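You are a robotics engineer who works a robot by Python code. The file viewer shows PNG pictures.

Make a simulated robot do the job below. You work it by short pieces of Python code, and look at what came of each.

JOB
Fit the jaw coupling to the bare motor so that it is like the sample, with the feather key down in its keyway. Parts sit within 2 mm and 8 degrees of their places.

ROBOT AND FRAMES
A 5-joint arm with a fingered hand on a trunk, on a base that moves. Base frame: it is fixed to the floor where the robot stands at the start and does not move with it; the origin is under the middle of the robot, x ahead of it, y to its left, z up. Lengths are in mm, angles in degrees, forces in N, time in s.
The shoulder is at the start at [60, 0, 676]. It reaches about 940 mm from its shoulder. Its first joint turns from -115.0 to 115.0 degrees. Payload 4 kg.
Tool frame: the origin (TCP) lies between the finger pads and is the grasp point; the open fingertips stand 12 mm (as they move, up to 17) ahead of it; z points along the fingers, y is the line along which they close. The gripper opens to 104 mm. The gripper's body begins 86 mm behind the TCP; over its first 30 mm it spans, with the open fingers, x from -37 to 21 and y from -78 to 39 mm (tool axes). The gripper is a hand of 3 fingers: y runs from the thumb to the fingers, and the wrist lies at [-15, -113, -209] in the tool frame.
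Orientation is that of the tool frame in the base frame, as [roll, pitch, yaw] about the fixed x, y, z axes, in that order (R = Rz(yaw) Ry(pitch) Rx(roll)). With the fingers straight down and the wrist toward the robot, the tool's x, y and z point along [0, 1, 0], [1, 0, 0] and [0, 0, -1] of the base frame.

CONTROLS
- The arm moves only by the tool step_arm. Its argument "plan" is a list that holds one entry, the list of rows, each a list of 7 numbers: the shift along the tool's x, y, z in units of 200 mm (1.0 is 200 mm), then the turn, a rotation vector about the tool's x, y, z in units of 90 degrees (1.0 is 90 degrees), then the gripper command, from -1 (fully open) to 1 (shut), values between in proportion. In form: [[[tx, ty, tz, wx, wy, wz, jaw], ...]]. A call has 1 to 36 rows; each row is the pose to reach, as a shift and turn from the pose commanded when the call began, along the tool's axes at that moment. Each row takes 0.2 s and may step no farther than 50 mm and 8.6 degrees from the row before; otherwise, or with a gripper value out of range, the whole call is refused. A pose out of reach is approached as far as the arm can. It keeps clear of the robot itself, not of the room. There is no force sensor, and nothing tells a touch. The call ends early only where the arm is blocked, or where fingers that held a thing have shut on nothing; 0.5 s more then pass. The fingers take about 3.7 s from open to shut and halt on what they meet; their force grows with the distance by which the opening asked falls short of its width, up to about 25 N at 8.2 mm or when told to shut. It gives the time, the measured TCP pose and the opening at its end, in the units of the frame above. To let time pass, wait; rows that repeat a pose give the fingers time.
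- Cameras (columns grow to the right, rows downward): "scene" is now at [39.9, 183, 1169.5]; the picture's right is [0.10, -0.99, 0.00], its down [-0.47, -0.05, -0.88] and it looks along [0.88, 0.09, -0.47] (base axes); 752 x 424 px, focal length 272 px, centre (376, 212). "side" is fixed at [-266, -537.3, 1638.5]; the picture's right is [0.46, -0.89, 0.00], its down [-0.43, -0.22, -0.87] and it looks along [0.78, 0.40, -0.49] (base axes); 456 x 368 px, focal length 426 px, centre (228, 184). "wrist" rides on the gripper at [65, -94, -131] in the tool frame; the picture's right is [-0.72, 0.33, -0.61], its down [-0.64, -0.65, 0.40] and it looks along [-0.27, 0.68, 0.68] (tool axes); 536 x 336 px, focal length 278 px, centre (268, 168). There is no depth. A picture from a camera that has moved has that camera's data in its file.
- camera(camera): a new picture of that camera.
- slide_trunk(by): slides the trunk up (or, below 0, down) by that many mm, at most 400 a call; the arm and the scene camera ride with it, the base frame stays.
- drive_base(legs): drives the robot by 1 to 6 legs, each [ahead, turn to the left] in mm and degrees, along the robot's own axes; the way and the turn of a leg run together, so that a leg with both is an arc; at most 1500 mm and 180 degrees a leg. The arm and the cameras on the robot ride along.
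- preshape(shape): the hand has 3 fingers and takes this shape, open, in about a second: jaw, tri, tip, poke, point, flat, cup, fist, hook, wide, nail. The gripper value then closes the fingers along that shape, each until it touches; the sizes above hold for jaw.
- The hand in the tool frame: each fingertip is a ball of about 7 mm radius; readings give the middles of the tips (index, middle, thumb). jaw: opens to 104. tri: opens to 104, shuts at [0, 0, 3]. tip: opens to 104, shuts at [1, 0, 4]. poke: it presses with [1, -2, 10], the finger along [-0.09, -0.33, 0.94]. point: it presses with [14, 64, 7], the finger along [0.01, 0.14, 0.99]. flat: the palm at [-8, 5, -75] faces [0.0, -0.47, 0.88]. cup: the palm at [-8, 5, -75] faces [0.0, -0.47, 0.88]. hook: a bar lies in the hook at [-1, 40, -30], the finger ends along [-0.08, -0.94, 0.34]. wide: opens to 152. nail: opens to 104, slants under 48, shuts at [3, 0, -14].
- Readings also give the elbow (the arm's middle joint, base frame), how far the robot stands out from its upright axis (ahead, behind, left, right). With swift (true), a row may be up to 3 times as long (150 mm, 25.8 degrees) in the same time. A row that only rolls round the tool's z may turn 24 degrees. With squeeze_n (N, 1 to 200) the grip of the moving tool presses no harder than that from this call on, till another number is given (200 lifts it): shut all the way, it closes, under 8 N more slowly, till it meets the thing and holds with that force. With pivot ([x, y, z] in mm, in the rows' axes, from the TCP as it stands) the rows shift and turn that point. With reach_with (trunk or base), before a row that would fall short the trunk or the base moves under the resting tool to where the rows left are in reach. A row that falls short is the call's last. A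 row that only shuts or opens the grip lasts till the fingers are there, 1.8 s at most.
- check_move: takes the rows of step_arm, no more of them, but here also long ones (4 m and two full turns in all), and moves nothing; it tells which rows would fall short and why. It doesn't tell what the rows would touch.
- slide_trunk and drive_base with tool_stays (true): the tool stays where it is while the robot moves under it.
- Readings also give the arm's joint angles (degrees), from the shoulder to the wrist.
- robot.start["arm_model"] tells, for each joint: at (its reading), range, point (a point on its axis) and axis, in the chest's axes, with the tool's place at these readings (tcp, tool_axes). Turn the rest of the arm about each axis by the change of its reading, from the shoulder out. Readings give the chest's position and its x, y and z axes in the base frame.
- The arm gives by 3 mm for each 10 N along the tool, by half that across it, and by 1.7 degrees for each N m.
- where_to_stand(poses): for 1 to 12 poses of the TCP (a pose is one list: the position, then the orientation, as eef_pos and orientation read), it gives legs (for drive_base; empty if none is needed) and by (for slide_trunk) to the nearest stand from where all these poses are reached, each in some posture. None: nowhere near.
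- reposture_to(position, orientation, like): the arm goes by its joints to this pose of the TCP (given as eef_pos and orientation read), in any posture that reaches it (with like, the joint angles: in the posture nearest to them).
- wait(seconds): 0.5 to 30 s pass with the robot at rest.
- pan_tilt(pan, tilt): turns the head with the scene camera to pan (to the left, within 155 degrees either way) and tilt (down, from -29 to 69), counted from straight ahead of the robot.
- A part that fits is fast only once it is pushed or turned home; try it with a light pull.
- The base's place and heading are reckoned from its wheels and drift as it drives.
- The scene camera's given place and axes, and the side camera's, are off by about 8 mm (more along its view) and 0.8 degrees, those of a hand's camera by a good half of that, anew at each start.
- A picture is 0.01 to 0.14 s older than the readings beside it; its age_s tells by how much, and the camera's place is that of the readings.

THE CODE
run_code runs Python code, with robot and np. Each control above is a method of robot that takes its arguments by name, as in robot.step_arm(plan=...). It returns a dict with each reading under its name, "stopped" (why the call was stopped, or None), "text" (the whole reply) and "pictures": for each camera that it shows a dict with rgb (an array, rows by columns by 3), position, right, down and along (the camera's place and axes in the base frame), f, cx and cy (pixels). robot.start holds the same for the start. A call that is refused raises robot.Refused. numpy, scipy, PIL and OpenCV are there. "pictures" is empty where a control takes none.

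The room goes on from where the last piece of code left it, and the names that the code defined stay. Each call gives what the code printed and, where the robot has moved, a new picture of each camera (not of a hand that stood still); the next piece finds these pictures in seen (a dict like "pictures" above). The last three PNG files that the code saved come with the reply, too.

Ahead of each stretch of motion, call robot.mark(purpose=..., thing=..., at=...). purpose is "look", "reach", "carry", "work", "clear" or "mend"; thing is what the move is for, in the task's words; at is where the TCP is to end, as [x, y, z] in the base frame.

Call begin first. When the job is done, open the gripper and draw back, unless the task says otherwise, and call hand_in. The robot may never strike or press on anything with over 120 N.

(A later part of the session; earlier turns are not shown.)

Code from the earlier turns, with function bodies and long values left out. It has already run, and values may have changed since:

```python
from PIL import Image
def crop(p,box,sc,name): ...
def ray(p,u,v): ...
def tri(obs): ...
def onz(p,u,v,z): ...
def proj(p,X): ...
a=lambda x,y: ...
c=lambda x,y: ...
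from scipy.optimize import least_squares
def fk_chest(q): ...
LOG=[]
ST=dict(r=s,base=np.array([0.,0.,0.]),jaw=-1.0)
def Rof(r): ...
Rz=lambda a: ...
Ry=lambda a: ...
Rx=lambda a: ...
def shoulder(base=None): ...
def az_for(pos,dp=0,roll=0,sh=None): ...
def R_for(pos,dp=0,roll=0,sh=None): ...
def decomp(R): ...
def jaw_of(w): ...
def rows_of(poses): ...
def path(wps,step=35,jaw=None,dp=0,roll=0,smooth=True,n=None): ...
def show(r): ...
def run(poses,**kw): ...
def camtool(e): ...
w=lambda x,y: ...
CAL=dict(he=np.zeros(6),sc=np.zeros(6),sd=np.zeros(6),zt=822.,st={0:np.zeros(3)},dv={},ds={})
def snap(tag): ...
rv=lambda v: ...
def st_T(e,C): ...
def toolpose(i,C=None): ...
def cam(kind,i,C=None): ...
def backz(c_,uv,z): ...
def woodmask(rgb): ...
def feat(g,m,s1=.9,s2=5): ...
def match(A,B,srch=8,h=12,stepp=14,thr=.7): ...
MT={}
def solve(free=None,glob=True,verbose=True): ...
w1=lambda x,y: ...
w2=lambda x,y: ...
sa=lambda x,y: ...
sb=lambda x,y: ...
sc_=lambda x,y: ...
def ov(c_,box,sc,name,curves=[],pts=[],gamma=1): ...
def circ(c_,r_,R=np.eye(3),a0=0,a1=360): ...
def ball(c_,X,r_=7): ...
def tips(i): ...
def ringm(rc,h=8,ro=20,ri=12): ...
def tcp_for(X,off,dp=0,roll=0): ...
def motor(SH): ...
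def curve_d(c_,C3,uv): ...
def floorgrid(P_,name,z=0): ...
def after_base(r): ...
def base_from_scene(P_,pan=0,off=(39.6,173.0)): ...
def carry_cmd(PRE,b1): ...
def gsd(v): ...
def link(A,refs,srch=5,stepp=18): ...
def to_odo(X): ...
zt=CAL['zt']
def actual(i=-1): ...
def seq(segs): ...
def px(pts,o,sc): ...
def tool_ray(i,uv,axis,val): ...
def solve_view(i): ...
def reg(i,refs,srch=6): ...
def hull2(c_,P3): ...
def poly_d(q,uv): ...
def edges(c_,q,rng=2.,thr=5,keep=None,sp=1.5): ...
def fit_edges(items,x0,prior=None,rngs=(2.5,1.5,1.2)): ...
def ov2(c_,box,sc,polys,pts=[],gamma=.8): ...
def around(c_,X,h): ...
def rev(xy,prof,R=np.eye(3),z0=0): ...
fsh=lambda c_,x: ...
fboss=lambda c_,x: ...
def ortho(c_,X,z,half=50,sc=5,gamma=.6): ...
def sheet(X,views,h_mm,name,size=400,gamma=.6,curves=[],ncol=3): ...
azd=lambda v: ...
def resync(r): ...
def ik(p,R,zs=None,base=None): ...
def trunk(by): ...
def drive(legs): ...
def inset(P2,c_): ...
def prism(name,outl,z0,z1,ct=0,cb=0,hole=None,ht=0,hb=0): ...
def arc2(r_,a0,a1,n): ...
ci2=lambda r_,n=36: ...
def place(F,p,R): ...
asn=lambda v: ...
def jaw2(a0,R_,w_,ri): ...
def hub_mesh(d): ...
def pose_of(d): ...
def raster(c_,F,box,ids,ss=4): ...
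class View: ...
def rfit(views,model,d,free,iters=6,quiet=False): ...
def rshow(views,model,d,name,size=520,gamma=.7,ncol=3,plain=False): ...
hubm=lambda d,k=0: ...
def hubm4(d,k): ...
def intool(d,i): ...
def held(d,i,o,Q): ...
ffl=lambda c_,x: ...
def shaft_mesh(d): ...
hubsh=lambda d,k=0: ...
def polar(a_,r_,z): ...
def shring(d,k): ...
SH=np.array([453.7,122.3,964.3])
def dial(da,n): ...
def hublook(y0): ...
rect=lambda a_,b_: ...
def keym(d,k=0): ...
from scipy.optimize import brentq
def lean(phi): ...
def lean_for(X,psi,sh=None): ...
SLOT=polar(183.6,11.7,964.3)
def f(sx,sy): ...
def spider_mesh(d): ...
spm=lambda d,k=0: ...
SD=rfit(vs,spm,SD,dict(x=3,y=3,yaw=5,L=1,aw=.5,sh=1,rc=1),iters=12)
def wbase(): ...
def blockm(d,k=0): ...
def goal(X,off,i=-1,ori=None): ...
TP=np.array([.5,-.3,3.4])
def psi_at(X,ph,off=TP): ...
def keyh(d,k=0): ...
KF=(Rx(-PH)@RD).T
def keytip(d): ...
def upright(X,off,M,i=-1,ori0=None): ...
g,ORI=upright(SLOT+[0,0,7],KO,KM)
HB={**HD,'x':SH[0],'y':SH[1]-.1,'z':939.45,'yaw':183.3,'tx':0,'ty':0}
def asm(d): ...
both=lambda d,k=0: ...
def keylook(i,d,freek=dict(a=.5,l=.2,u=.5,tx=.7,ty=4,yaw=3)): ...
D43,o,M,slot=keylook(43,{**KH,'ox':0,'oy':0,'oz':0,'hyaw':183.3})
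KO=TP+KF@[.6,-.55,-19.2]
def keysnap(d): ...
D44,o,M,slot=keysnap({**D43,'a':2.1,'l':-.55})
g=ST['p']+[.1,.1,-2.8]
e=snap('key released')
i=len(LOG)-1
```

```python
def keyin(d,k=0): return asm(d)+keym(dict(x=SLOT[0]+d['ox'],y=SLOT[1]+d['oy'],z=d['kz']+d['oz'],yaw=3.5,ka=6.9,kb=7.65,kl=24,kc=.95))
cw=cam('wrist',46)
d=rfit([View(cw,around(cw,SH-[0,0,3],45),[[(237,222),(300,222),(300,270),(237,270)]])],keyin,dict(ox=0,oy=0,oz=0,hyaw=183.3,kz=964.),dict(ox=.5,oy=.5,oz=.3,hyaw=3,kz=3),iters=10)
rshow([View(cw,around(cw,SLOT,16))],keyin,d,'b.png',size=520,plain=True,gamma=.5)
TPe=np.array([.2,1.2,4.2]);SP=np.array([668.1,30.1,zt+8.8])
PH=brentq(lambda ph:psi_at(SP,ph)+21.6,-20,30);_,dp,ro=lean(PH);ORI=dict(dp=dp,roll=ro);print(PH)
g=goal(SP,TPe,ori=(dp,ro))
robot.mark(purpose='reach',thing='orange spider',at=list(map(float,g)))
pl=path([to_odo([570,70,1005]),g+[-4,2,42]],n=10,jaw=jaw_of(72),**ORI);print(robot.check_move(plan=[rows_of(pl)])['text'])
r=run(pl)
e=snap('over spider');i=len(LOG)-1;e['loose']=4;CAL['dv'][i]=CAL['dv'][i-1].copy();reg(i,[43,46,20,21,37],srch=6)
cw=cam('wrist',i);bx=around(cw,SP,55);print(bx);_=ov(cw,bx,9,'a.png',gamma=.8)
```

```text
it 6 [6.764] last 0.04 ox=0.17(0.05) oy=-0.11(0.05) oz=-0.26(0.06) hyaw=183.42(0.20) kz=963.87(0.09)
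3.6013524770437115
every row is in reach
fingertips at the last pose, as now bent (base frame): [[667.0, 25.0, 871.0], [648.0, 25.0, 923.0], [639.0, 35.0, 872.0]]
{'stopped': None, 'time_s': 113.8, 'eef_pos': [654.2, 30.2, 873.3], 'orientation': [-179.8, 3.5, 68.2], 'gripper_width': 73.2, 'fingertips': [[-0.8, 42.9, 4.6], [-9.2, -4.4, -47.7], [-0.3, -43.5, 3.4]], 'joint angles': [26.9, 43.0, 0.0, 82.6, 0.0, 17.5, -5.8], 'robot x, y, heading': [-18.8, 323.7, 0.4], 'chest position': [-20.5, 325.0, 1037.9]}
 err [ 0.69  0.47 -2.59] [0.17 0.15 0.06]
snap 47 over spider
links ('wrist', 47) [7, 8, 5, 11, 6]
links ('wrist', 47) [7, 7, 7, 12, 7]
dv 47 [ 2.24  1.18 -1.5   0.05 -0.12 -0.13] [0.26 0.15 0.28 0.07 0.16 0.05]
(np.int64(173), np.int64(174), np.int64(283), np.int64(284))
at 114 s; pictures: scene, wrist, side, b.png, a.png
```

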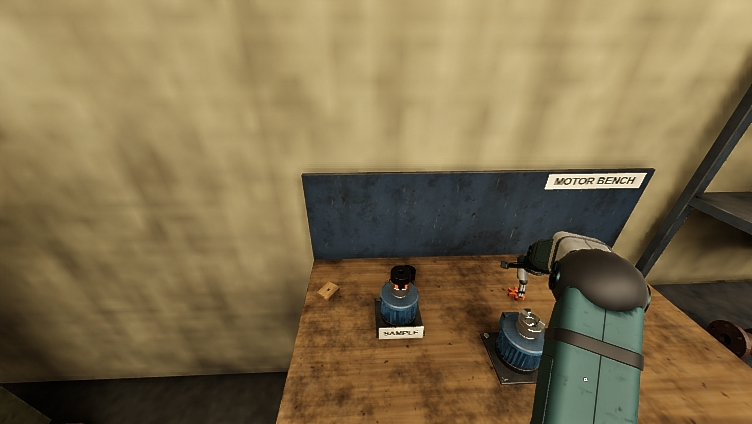

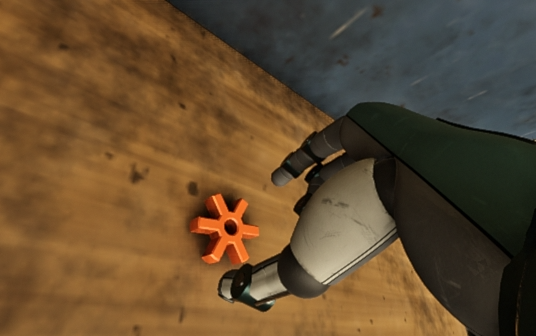

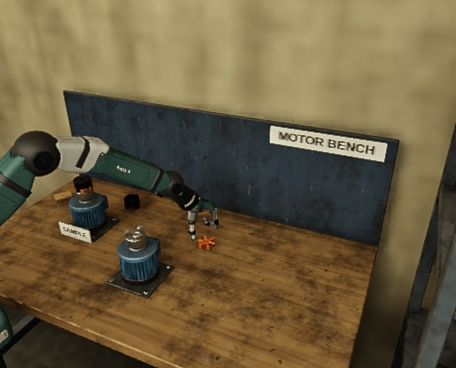

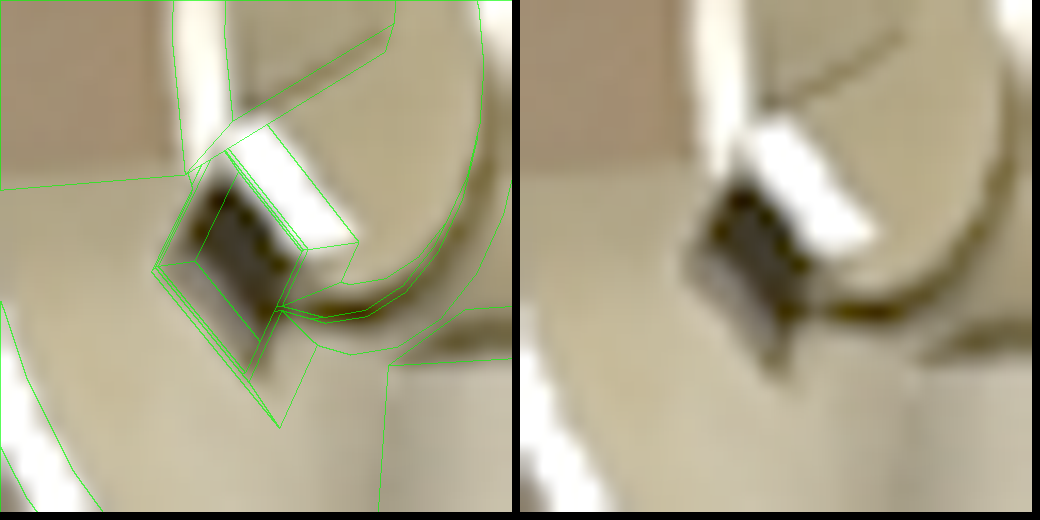

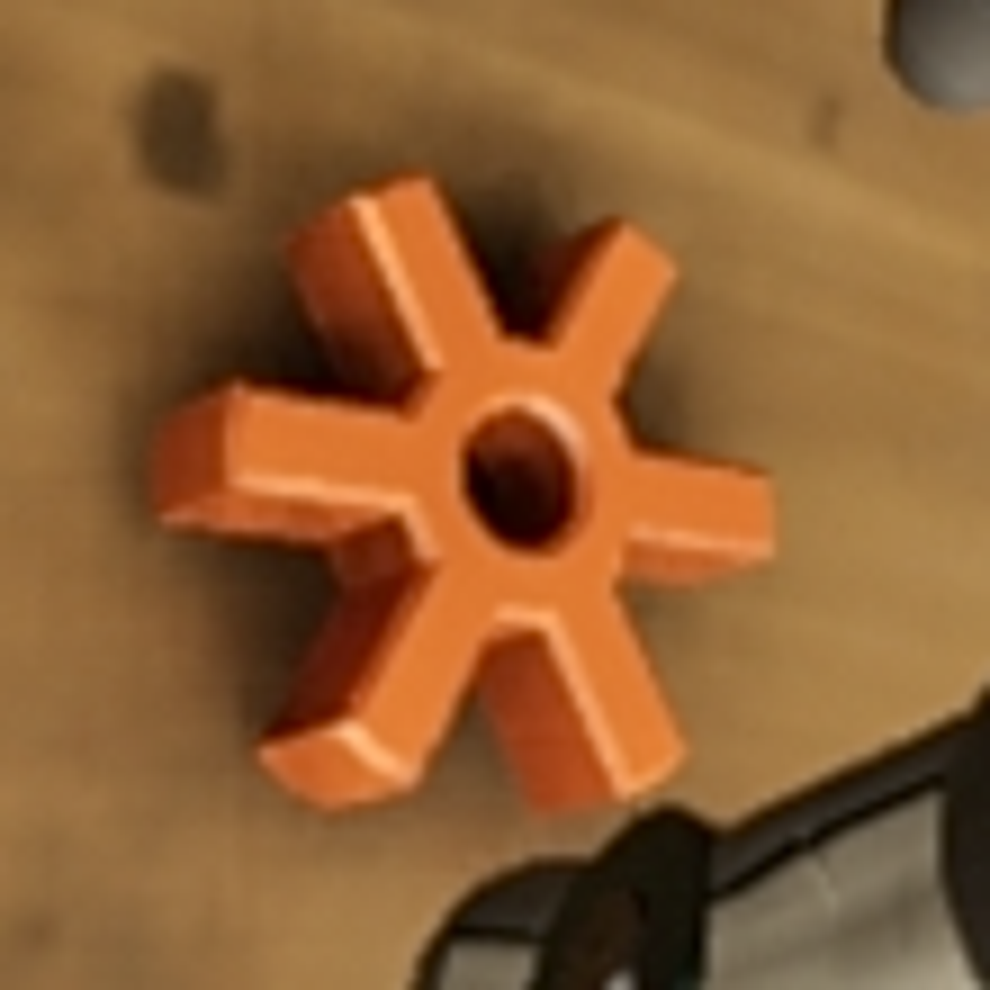

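```python
for B in (43,46,20,21,37):
    MT.pop((('wrist',B),('wrist',47)),None);MT[('wrist',47),('wrist',B)]=match(('wrist',47),('wrist',B),srch=3,h=7,stepp=7)
print(solve_view(47));cw=cam('wrist',47)
v47=View(cw,(183,186,266,270),[px([(405,990),(430,900),(490,850),(580,845),(665,800),(725,820),(990,680),(990,990)],(173,174),9),px([(875,0),(880,80),(940,120),(990,120),(990,0)],(173,174),9)])
v46=View(cam('wrist',46),(210,141,243,172),cell=6)
def spm2(d,k): return spm({**d,'x':d['x']+d.get(f'x{k}',0),'y':d['y']+d.get(f'y{k}',0)})
SD=rfit([v47,v46],spm2,{**SD,'aw':3.8,'sh':13.5,'x1':0,'y1':0},dict(x=3,y=3,yaw=5,x1=2,y1=2,L=1,aw=.5,sh=1,rc=1,rh=1,spc=.3),iters=14);rshow([v47,v46],spm2,SD,'b.png',size=600)
SP=np.array([SD['x'],SD['y'],zt+8.6]);ps=SD['yaw']-60
PH=brentq(lambda ph:psi_at(SP,ph)-ps,-20,30);_,dp,ro=lean(PH);ORI=dict(dp=dp,roll=ro);print(PH,'at motor',psi_at(SH,PH))
TPe=np.array([-.6,.6,4.6])
g=goal(SP+Rz(ps)@[0,-.8,0],TPe,ori=(dp,ro));print(g)
r=run(path([g+[0,0,20],g],n=5,jaw=jaw_of(64),**ORI))
e=snap('at spider');i=len(LOG)-1;e['loose']=4;CAL['dv'][i]=CAL['dv'][i-1].copy();reg(i,[47],srch=4)
cw=cam('wrist',i);_=ov(cw,(205,160,315,290),8,'a.png',[ball(cw,t) for t in tips(i)],tips(i),gamma=.8)
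p,R=actual();print([Rz(-ps)@(t-SP) for t in tips(i)],azd(R[:,1])-ps)
```

```text
(array([ 2.25,  1.19, -1.45,  0.05, -0.09, -0.13]), array([0.06, 0.04, 0.06, 0.01, 0.04, 0.01]))
it 7 [4.233, 6.349] last 0.04 x=668.38(0.05) y=30.46(0.07) yaw=38.45(0.09) x1=-0.27(0.13) y1=-0.26(0.13) L=27.08(0.06) aw=4.21(0.03) sh=14.27(0.10) rc=12.33(0.07) rh=5.79(0.06) spc=1.08(0.04)
3.6718917691520403 at motor -23.157312025459383
[657.69  27.15 834.44]
{'stopped': None, 'time_s': 115.0, 'eef_pos': [658.9, 27.9, 833.4], 'orientation': [-180.0, 3.5, 68.2], 'gripper_width': 62.0, 'fingertips': [[0.5, 39.1, 4.2], [-9.2, -4.4, -47.7], [-0.6, -39.7, 2.7]], 'joint angles': [27.0, 47.6, 0.0, 81.8, 0.0, 13.6, -6.0], 'robot x, y, heading': [-18.8, 323.7, 0.4], 'chest position': [-20.3, 325.0, 1037.9]}
 err [ 1.21  0.75 -1.04] [ 0.16 -0.06  0.01]
snap 48 at spider
links ('wrist', 48) [140]
links ('wrist', 48) [140]
dv 48 [ 2.05  0.36 -0.83 -0.02 -0.18 -0.19] [0.04 0.03 0.08 0.03 0.04 0.02]
[array([38.63, -0.54,  1.08]), array([-5.03, -6.92, 53.35]), array([-40.17,  -1.5 ,   2.4 ])] -0.032059886118496195
at 115 s; pictures: scene, wrist, side, b.png, a.png
```

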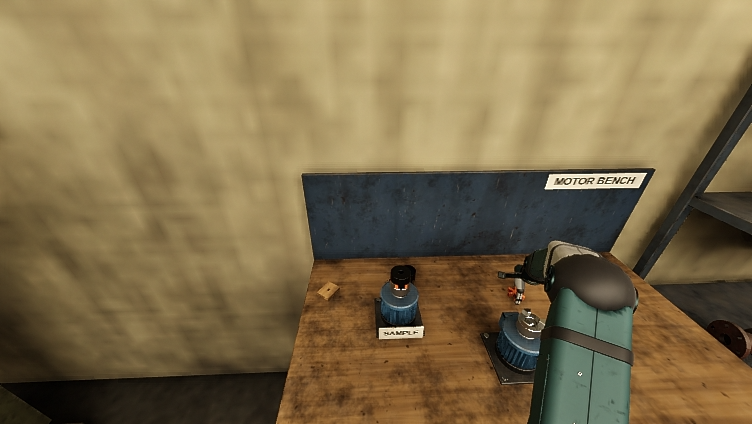

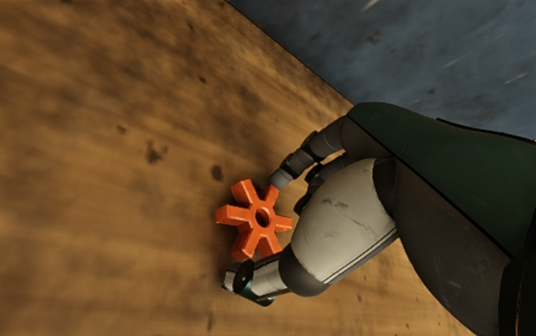

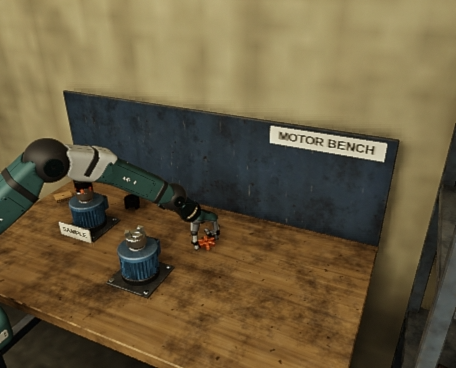

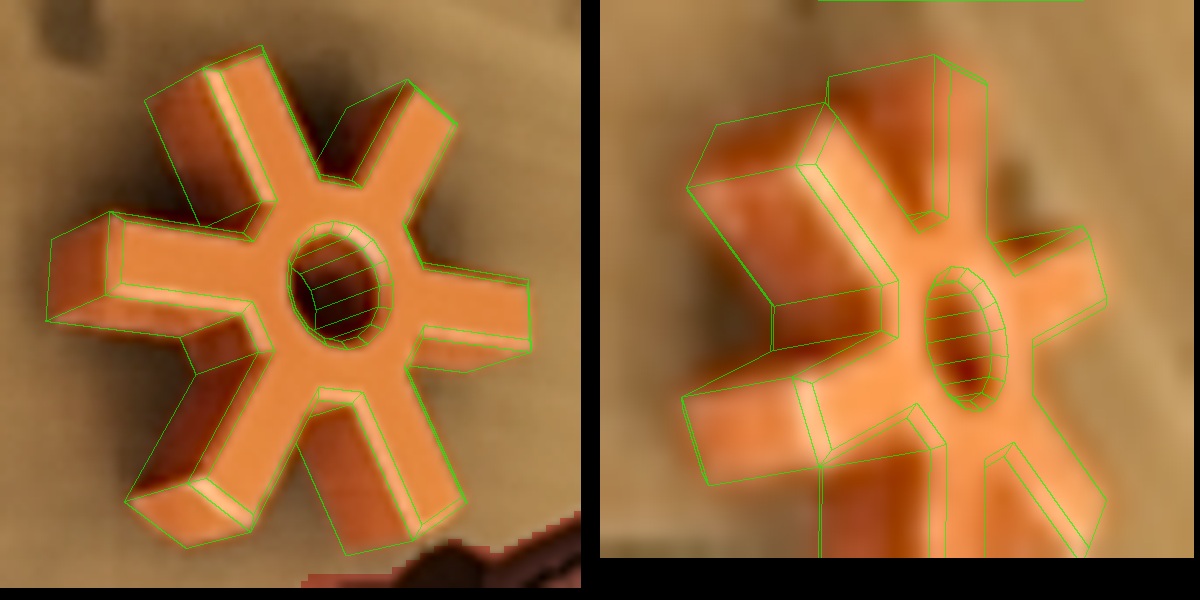

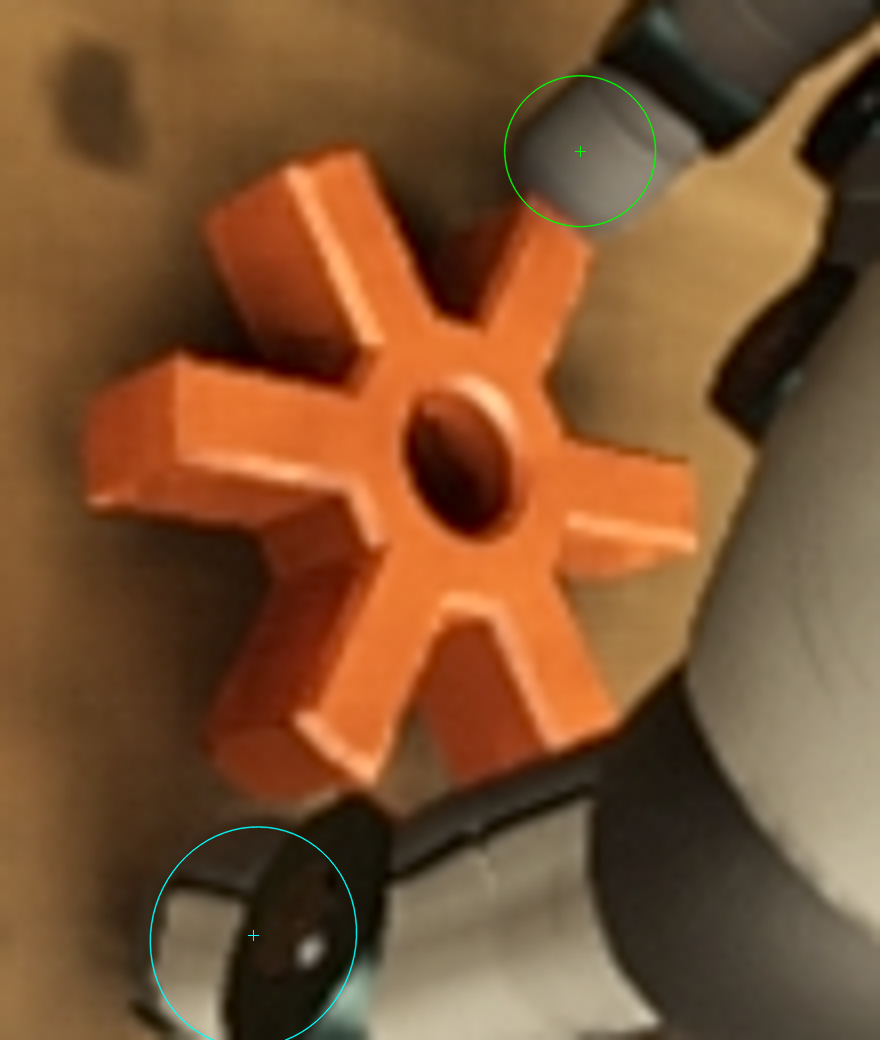

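```python
g=ST['p']+Rz(ps)@np.array([0,.7,-.8])
pl=path([g],n=1,jaw=jaw_of(60),**ORI)
r=run(pl+[(pl[-1][0],pl[-1][1],1.0)],squeeze_n=6)
e=snap('spider shut');i=len(LOG)-1;e['loose']=4;CAL['dv'][i]=CAL['dv'][i-1].copy();reg(i,[47,48],srch=4)
if r['gripper_width']>45:
    robot.mark(purpose='carry',thing='orange spider',at=list(map(float,to_odo(SH+[0,0,14]))))
    r=run(path([ST['p']+[0,0,20]],n=3,**ORI))
    e=snap('spider lifted');i=len(LOG)-1;e['loose']=4;CAL['dv'][i]=CAL['dv'][i-1].copy();reg(i,[47,48],srch=4)
Image.fromarray(np.hstack([ov(cam('wrist',k),(210,165,310,285),7,None,gamma=.8) for k in (49,len(LOG)-1)])).save('a.png')
```

```text
{'stopped': None, 'time_s': 116.3, 'eef_pos': [658.7, 28.3, 832.0], 'orientation': [179.9, 3.5, 68.2], 'gripper_width': 49.6, 'fingertips': [[0.6, 31.5, 4.2], [-9.0, -3.6, -52.3], [-0.1, -33.7, 3.7]], 'joint angles': [26.9, 47.5, 0.0, 82.0, 0.0, 13.3, -5.9], 'robot x, y, heading': [-18.8, 323.7, 0.4], 'chest position': [-20.3, 325.0, 1037.9]}
 err [ 0.75  0.5  -1.64] [ 0.12 -0.16 -0.04]
snap 49 spider shut
links ('wrist', 49) [141, 204]
links ('wrist', 49) [144, 229]
dv 49 [ 1.77  0.69 -0.76 -0.02 -0.27 -0.22] [0.02 0.02 0.04 0.02 0.02 0.01]
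{'stopped': None, 'time_s': 117.3, 'eef_pos': [658.7, 28.3, 854.0], 'orientation': [179.9, 3.5, 68.2], 'gripper_width': 49.1, 'fingertips': [[-1.3, 30.4, 4.3], [-9.0, -2.3, -58.5], [-0.1, -33.7, 3.7]], 'joint angles': [27.0, 45.6, 0.0, 81.7, 0.0, 15.5, -5.9], 'robot x, y, heading': [-18.8, 323.7, 0.4], 'chest position': [-20.3, 325.1, 1037.9]}
 err [0.75 0.5  0.36] [ 0.12 -0.16 -0.04]
snap 50 spider lifted
links ('wrist', 50) [154, 181]
links ('wrist', 50) [156, 197]
dv 50 [ 1.77  0.45 -0.09 -0.03 -0.25 -0.24] [0.02 0.02 0.04 0.02 0.03 0.01]
at 117 s; pictures: scene, wrist, side, a.png
```

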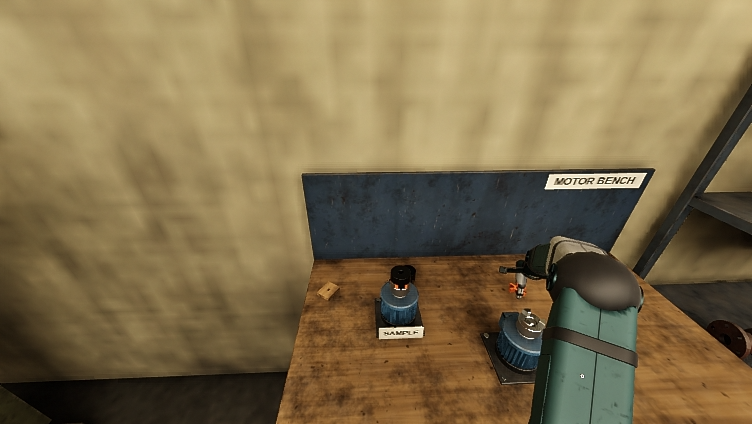

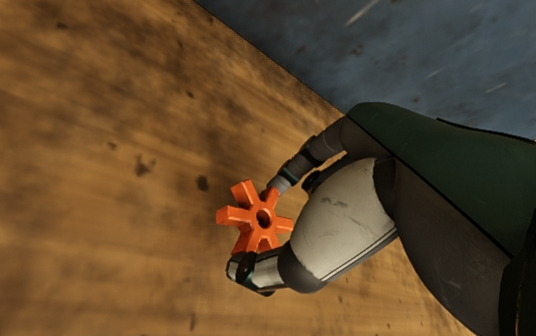

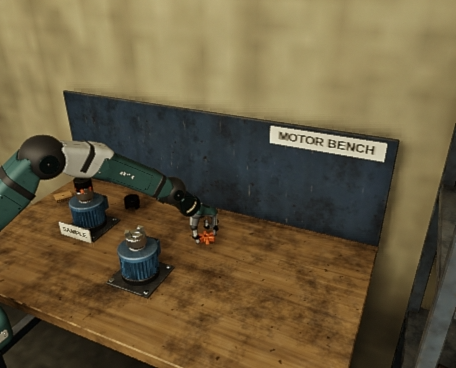

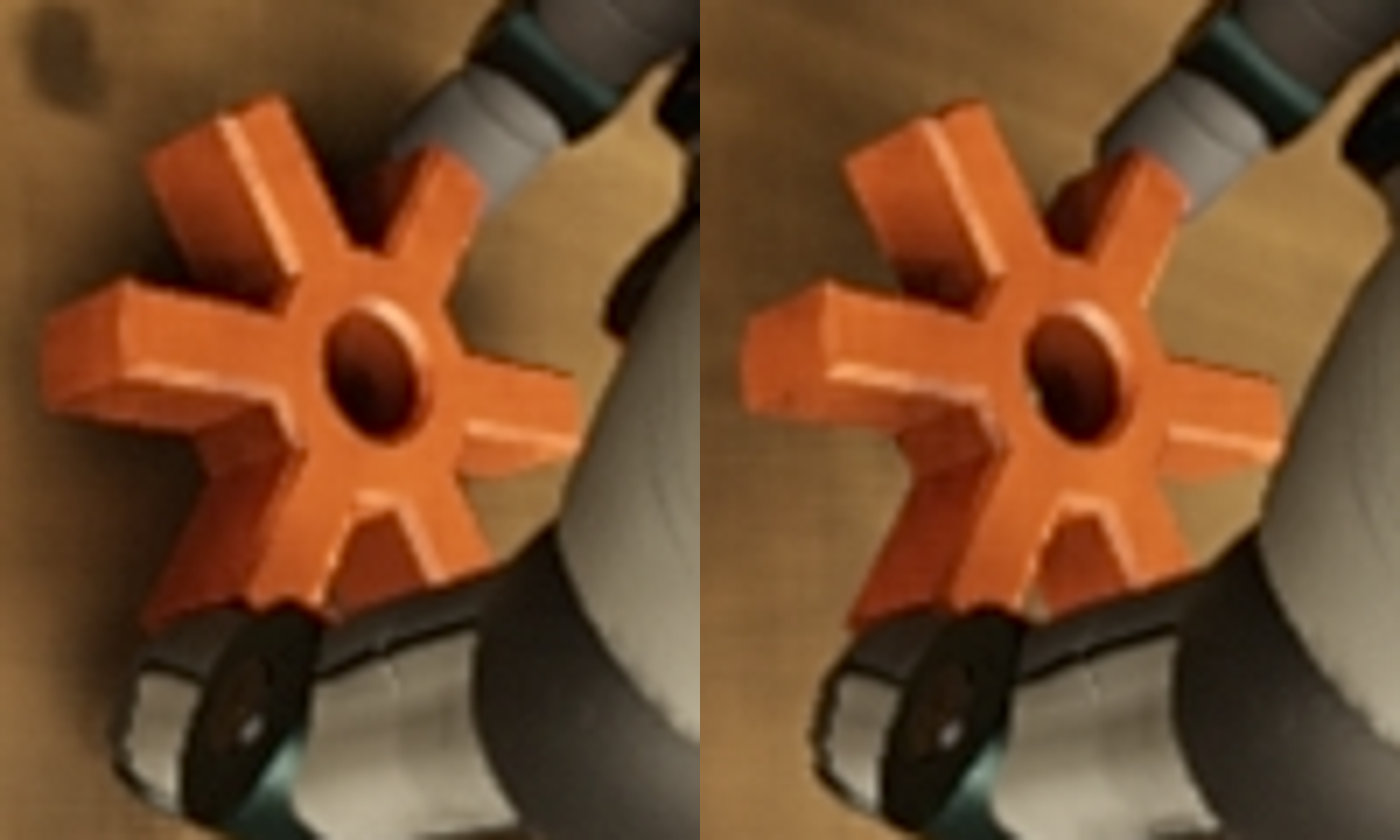

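```python
msp=[px([(800,840),(800,690),(840,622),(950,592),(1000,595),(1045,612),(1200,558),(1250,520),(1275,440),(1290,380),(1335,290),(1400,220),(1400,840)],(110,165),7),
     px([(1085,160),(1105,110),(1165,60),(1210,0),(1400,0),(1400,220),(1340,170),(1275,155),(1195,215),(1192,178),(1145,135),(1110,152)],(110,165),7)]
def splook(i,o,Q,name='a.png',fr=dict(x=2,y=2,z=.4,yaw=4,tx=3,ty=3),extra=lambda d:[]):
    v=View(cam('wrist',i),(210,172,300,262),msp);m=lambda d,k=0:spm(d)+extra(d)
    d=rfit([v],m,held(SD,i,o,Q) if o is not None else SD,fr,iters=10);rshow([v],m,d,name,size=720,plain=True,gamma=.8);return (d,*intool(d,i))
d,SO,SQ=splook(49,None,None);d,SO,SQ=splook(50,SO,SQ)
b0=ST['base'].copy()
for adv in (0,30,45,60):
    ST['base']=b0+[adv,0,0];print(adv,end=' ');g,o_=upright(SH+[0,0,20],SO,SQ);print(ik(g,R_for(g,**o_)))
ST['base']=b0
```

```text
it 8 [4.655] last 0.04 x=667.77(0.07) y=31.38(0.10) z=819.62(0.11) yaw=38.66(0.15) tx=0.09(0.19) ty=-0.29(0.16)
in tool [ 1.31 -0.09 13.2 ] axis [-3.78  0.03] yaw-az 60.22
it 6 [3.94] last 0.04 x=667.53(0.08) y=30.42(0.11) z=839.95(0.12) yaw=37.90(0.14) tx=-0.39(0.19) ty=0.54(0.17)
in tool [ 0.58 -0.04 13.59] axis [-3.04  0.6 ] yaw-az 59.47
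0 ori [-0.48 -5.14] part yaw 35.540967839231705 pinch -23.933875324287165
[ 28.55  -1.9    0.   126.6    0.    17.83  -5.14]
30 ori [-0.48 -5.15] part yaw 33.64812114870519 pinch -25.826722014822632
[ 30.45  -6.27   0.   131.16   0.    17.64  -5.15]
45 ori [-0.48 -5.16] part yaw 32.61165932483934 pinch -26.863183838694173
[ 31.49  -8.5    0.   133.34   0.    17.69  -5.16]
60 ori [-0.48 -5.17] part yaw 31.50821305997028 pinch -27.966630103564096
[ 32.6  -10.76   0.   135.45   0.    17.83  -5.17]
at 117 s; pictures: a.png
```

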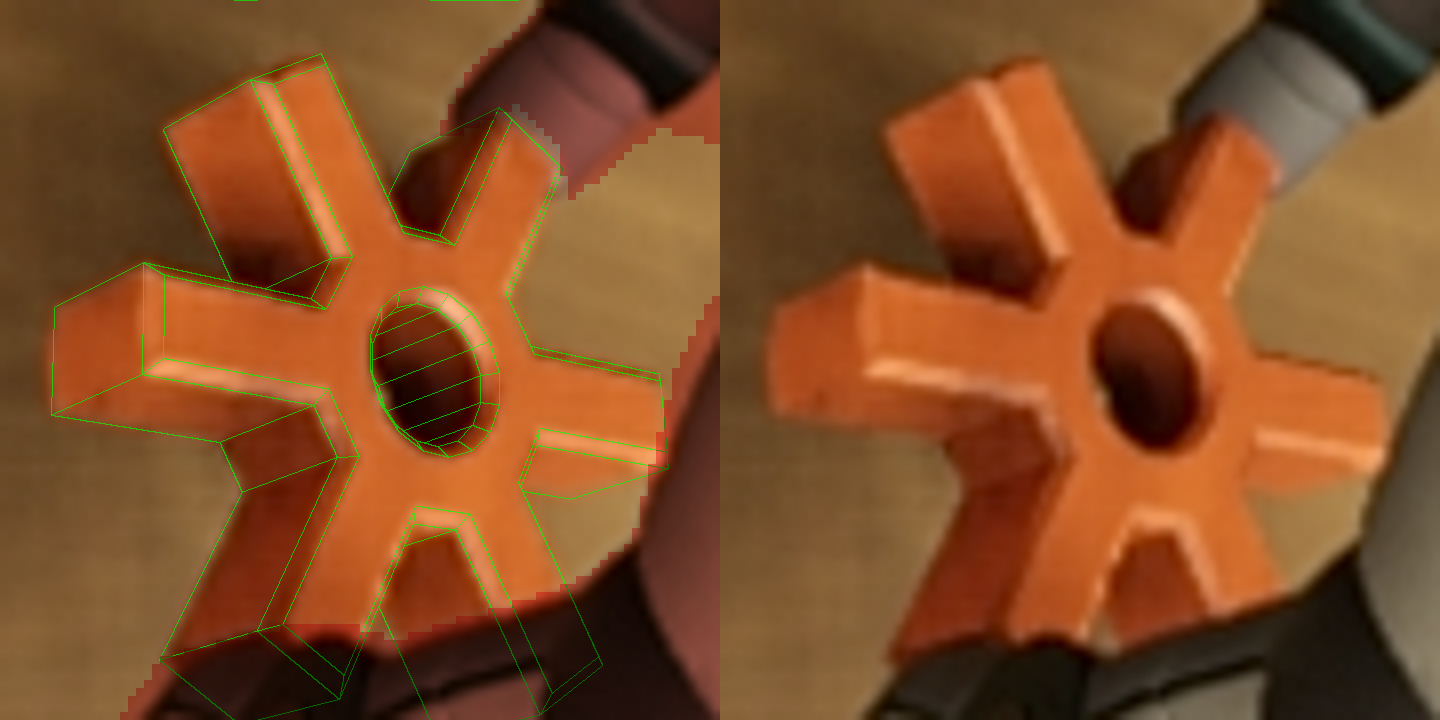

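```python
g,ORI=upright(SH+[0,0,19],SO,SQ)
pl=path([to_odo([560,72,1008]),g+[12,-5,10],g],n=12,**ORI);print(robot.check_move(plan=[rows_of(pl)])['text'])
r=run(pl)
e=snap('spider over hub');i=len(LOG)-1;e['loose']=4;CAL['dv'][i]=CAL['dv'][46].copy();reg(i,[43,46,20,21,37,17],srch=5)
hubf=lambda d:hubsh(HB)
d,SO,SQ=splook(i,SO,SQ,extra=hubf);print('rel',pose_of(d)[0]-SH)
cw=cam('wrist',i);_=ov(cw,(185,160,315,290),8,'b.png',[circ(SH,28.3),circ(SH-[0,0,23.4],28.3)],gamma=.8)
```

```text
ori [-0.48 -5.14] part yaw 35.540967839231705 pinch -23.933875324287165
every row is in reach
fingertips at the last pose, as now bent (base frame): [[473.0, 107.0, 992.0], [440.0, 117.0, 1055.0], [414.0, 135.0, 993.0]]
{'stopped': None, 'time_s': 120.3, 'eef_pos': [445.6, 121.7, 995.9], 'orientation': [179.6, 3.1, 66.0], 'gripper_width': 49.4, 'fingertips': [[0.3, 30.9, 3.9], [-9.0, -2.3, -58.5], [-0.4, -33.3, 2.4]], 'joint angles': [28.5, -1.8, 0.0, 126.7, 0.0, 17.6, -5.1], 'robot x, y, heading': [-18.8, 323.7, 0.4], 'chest position': [-20.4, 325.1, 1037.9]}
 err [ 0.93  0.57 -1.09] [ 0.01 -0.04  0.13]
snap 51 spider over hub
links ('wrist', 51) [87, 86, 38, 1, 45, 96]
links ('wrist', 51) [85, 84, 35, 2, 40, 104]
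dv 51 [ 2.34  0.6   0.06 -0.05 -0.2  -0.04] [0.08 0.1  0.17 0.03 0.03 0.01]
it 4 [6.119] last 0.05 x=454.88(0.07) y=122.57(0.11) z=983.29(0.12) yaw=36.26(0.13) tx=-0.65(0.17) ty=-0.98(0.19)
in tool [ 0.95  0.48 13.74] axis [-2.89 -0.6 ] yaw-az 59.99
rel [ 1.18  0.27 18.99]
at 120 s; pictures: scene, wrist, side, a.png, b.png
```

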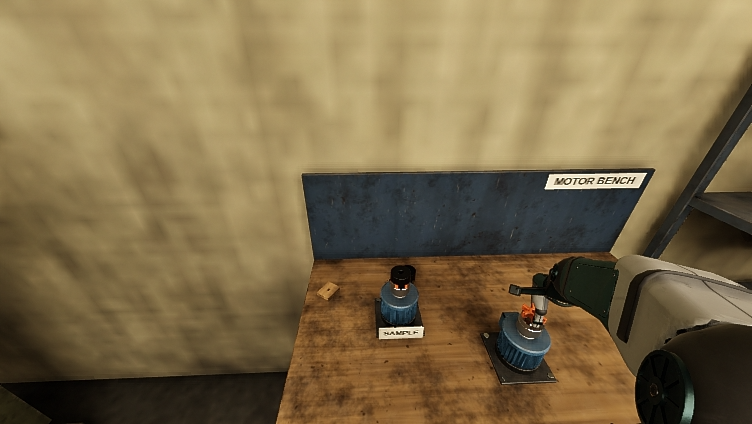

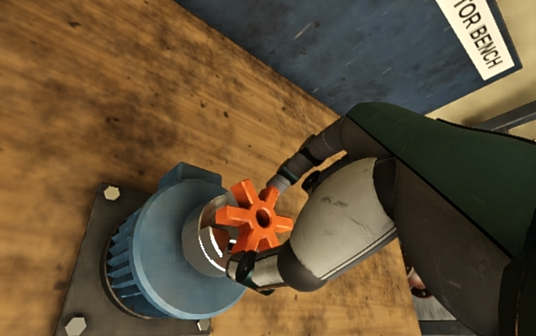

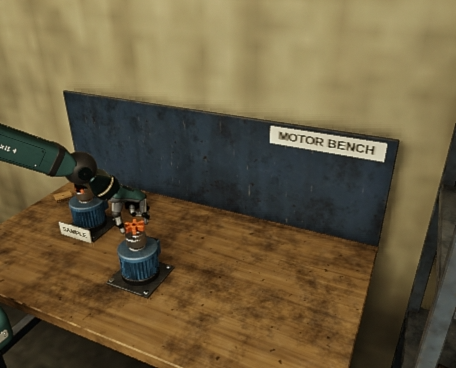

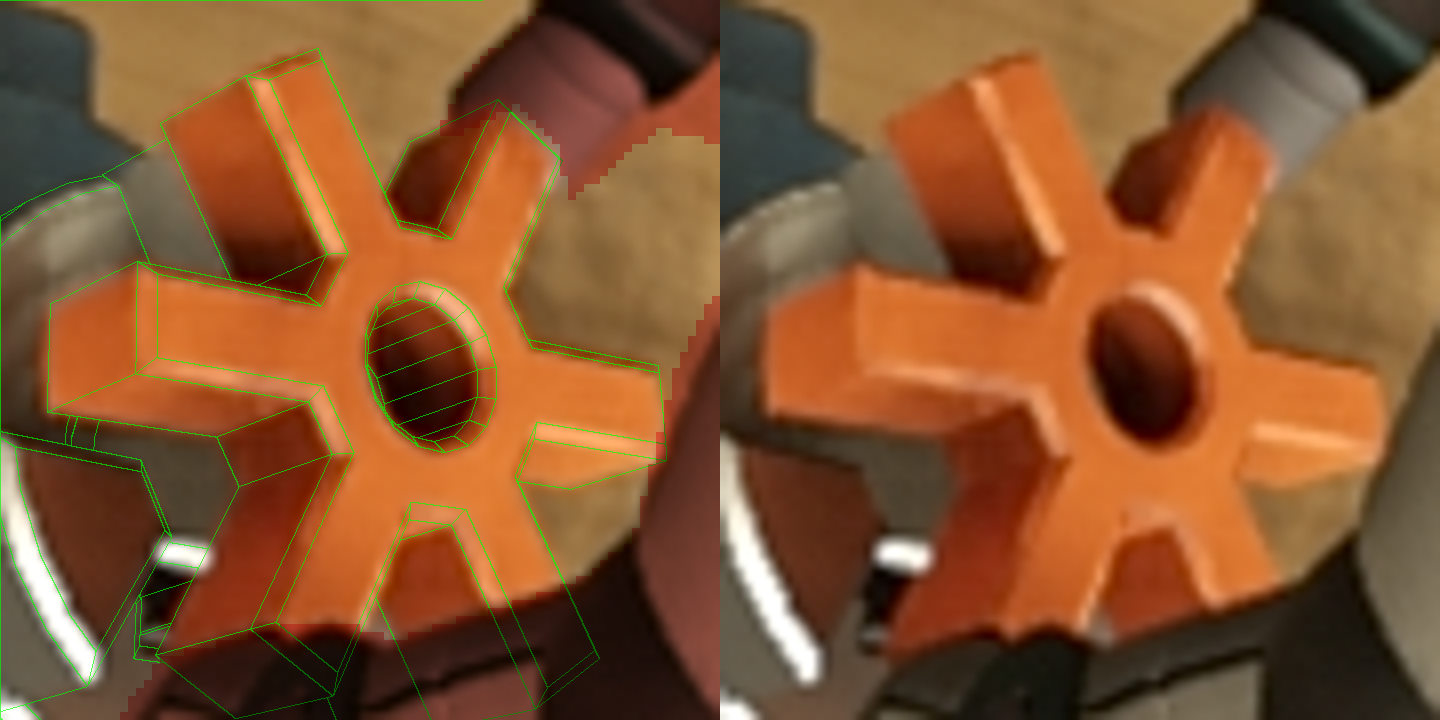

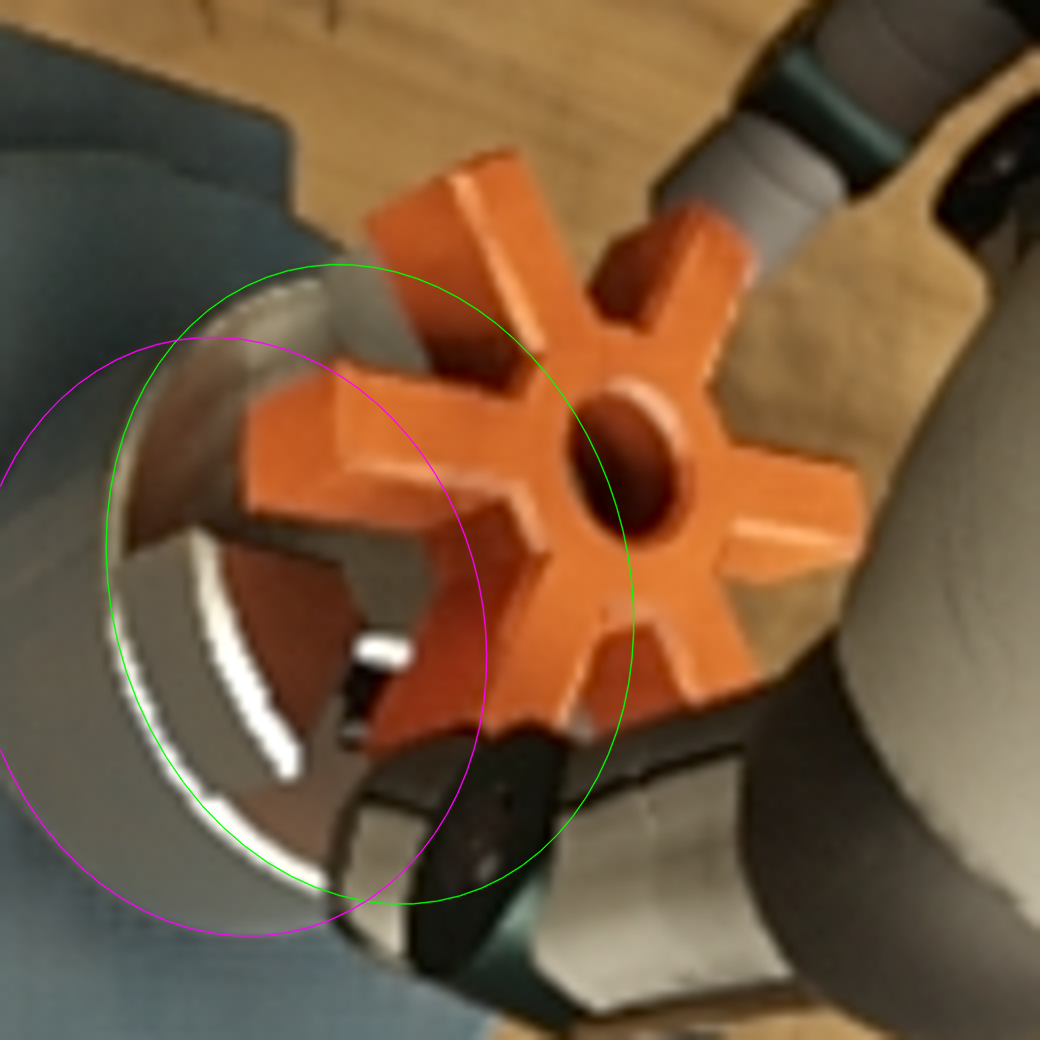

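```python
def best(X,off,M,yaw,wy=1.3):
    def rs(x): goal(X,off,-1,tuple(x));Q=goal.R@M;return np.r_[np.degrees(Q[:2,2]),wy*((azd(Q[:,0])-yaw+180)%360-180)]
    so=least_squares(rs,decomp(ST['R'])[1:]);x=so.x;print('ori',x,'resid',so.fun/[1,1,wy]);return goal(X,off,-1,tuple(x)),dict(dp=x[0],roll=x[1])
HC=np.array([SH[0],SH[1]-.15,964.4])
g1,ORI=best(HC+[0,0,15],SO,SQ,33.4);g2=g1-[0,0,7]
r=run(seq([([g1],2,None,ORI),([g2],5,None,ORI)]))
e=snap('spider entering');i=len(LOG)-1;e['loose']=4;CAL['dv'][i]=CAL['dv'][i-1].copy();reg(i,[51,43,46,20,17],srch=4)
d,o,Q=splook(i,SO,SQ,extra=hubf,fr=dict(x=2,y=2,z=1,yaw=4,tx=3,ty=3));print('rel',pose_of(d)[0]-HC)
```

```text
ori [ 0.73 -2.68] resid [-0.62 -1.19  0.52]
{'stopped': None, 'time_s': 122.0, 'eef_pos': [444.4, 120.1, 986.0], 'orientation': [-179.0, 1.5, 63.6], 'gripper_width': 49.4, 'fingertips': [[0.3, 30.9, 3.9], [-9.0, -2.3, -58.5], [-0.4, -33.3, 2.4]], 'joint angles': [28.9, -0.3, 0.0, 126.6, 0.0, 17.6, -2.6], 'robot x, y, heading': [-18.8, 323.7, 0.4], 'chest position': [-20.4, 325.1, 1037.9]}
 err [ 0.84 -0.19 -0.1 ] [0.18 0.17 0.  ]
snap 52 spider entering
links ('wrist', 52) [109, 86, 85, 36, 100]
links ('wrist', 52) [119, 86, 86, 33, 105]
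dv 52 [ 2.35  0.11 -0.27  0.11  0.02 -0.17] [0.06 0.06 0.1  0.02 0.02 0.01]
it 7 [6.389] last 0.03 x=453.59(0.06) y=122.16(0.08) z=972.32(0.09) yaw=33.90(0.14) tx=2.03(0.19) ty=-0.52(0.17)
in tool [ 1.32  0.2  13.48] axis [-3.54 -0.4 ] yaw-az 60.08
rel [-0.11  0.01  7.92]
at 122 s; pictures: scene, wrist, side, a.png
```

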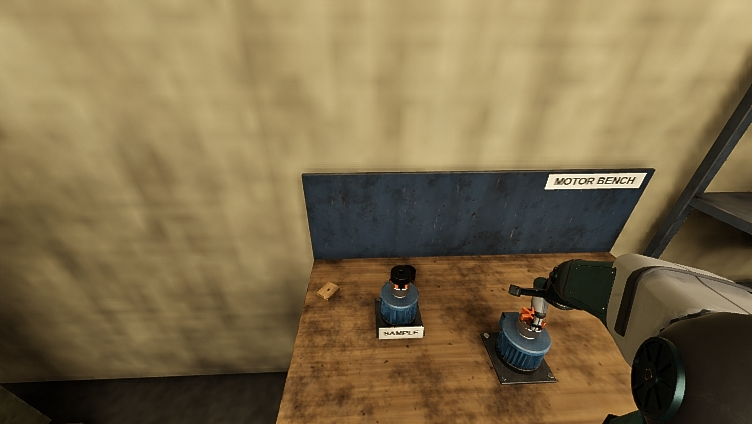

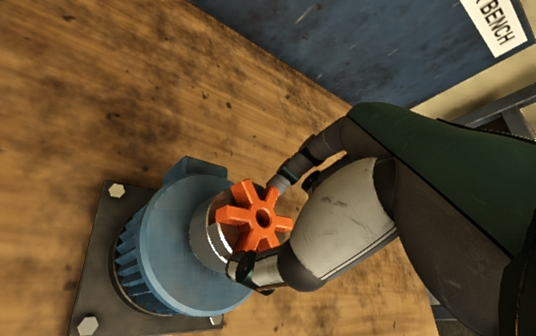

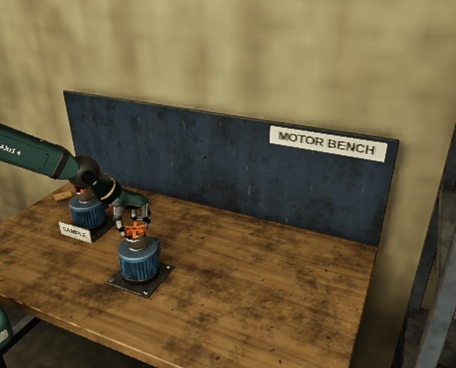

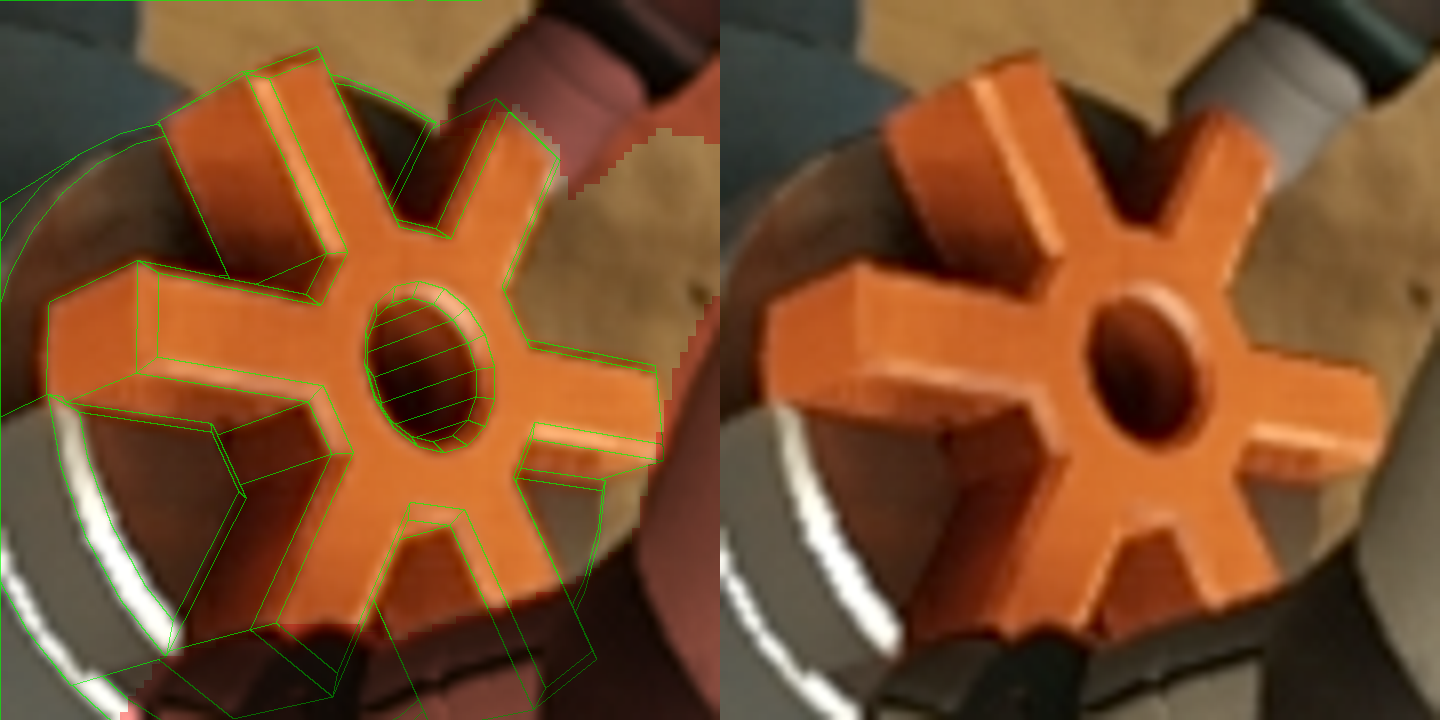

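```python
g=ST['p']+[0,.15,-8.6]
r=run(path([g],n=4,**ORI))
e=snap('spider down');i=len(LOG)-1;e['loose']=4;CAL['dv'][i]=CAL['dv'][i-1].copy();reg(i,[52,43,46,20,17],srch=4)
d,o,Q=splook(i,o,Q,extra=hubf,fr=dict(x=2,y=2,z=1,yaw=4,tx=3,ty=3));print('rel',pose_of(d)[0]-HC)
def black_mesh(d):
    F=prism('bk',ci2(d['R']),d['J'],d['J']+d['H'],d['c'],d['cb'],ci2(d['rh'],16),1.,1.)
    for k in range(3): F+=prism(f'bj{k}',jaw2(120*k,d['R']+.03,d['w'],d['ri']),0,d['J']+d['cb'],0,d['cj'])
    return F
def blm(d,k=0): return place(black_mesh(d),*pose_of({**d,'x':d['x']+d.get(f'x{k}',0),'y':d['y']+d.get(f'y{k}',0)}))
BD=dict(x=746.,y=387.,z=zt,yaw=17.,tx=0,ty=0,R=28.3,H=25.,J=13.5,c=1.5,cb=1.,cj=1.5,w=4.2,ri=14.3,rh=6.)
vl=[3,2,1,6,20,37]
vs=[View(cam('wrist',k),around(cam('wrist',k),[746,387,839],h),cell=7) for k,h in zip(vl,(30,27,23,23,23,23))]
B1=rfit(vs,blm,{**BD,**{f'{a_}{k}':0 for a_ in 'xy' for k in range(6)}},dict(x=3,y=3,yaw=8,H=2,J=1,rh=1,**{f'{a_}{k}':1. for a_ in 'xy' for k in range(6)}),iters=8);rshow(vs,blm,B1,'b.png',size=400,gamma=.5)
```

```text
{'stopped': None, 'time_s': 123.1, 'eef_pos': [443.6, 121.3, 975.8], 'orientation': [-179.1, 1.5, 63.6], 'gripper_width': 49.6, 'fingertips': [[0.3, 30.9, 3.9], [-9.0, -2.3, -58.5], [-0.3, -34.3, 2.9]], 'joint angles': [28.9, 0.5, 0.0, 127.3, 0.0, 16.1, -2.5], 'robot x, y, heading': [-18.8, 323.7, 0.4], 'chest position': [-20.4, 325.1, 1037.9]}
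 err [ 0.04  0.86 -1.7 ] [ 0.14  0.09 -0.01]
snap 53 spider down
links ('wrist', 53) [117, 93, 87, 34, 101]
links ('wrist', 53) [130, 90, 89, 31, 107]
dv 53 [ 2.33  0.2   0.37  0.1  -0.04 -0.17] [0.05 0.06 0.09 0.02 0.02 0.01]
it 6 [6.787] last 0.02 x=453.24(0.06) y=122.23(0.07) z=964.59(0.09) yaw=34.10(0.13) tx=0.37(0.16) ty=0.29(0.17)
in tool [ 1.02 -0.03 13.26] axis [-1.69 -0.34] yaw-az 60.27
rel [-0.46  0.08  0.19]
it 7 [4.655, 5.768, 6.58, 5.176, 4.447, 4.613] last 0.39 x=745.20(0.42) y=386.55(0.41) yaw=24.11(0.45) H=24.72(0.15) J=12.67(0.14) rh=7.14(0.19) x0=2.18(0.44) x1=0.74(0.43) x2=-0.76(0.43) x3=-0.62(0.43) x4=-0.91(0.43) x5=-0.72(0.42) y0=0.47(0.42) y1=0.28(0.42) y2=-0.22(0.42) y3=0.00(0.42) y4=-0.37(0.42) y5=-0.22(0.42)
at 123 s; pictures: scene, wrist, side, a.png, b.png
```

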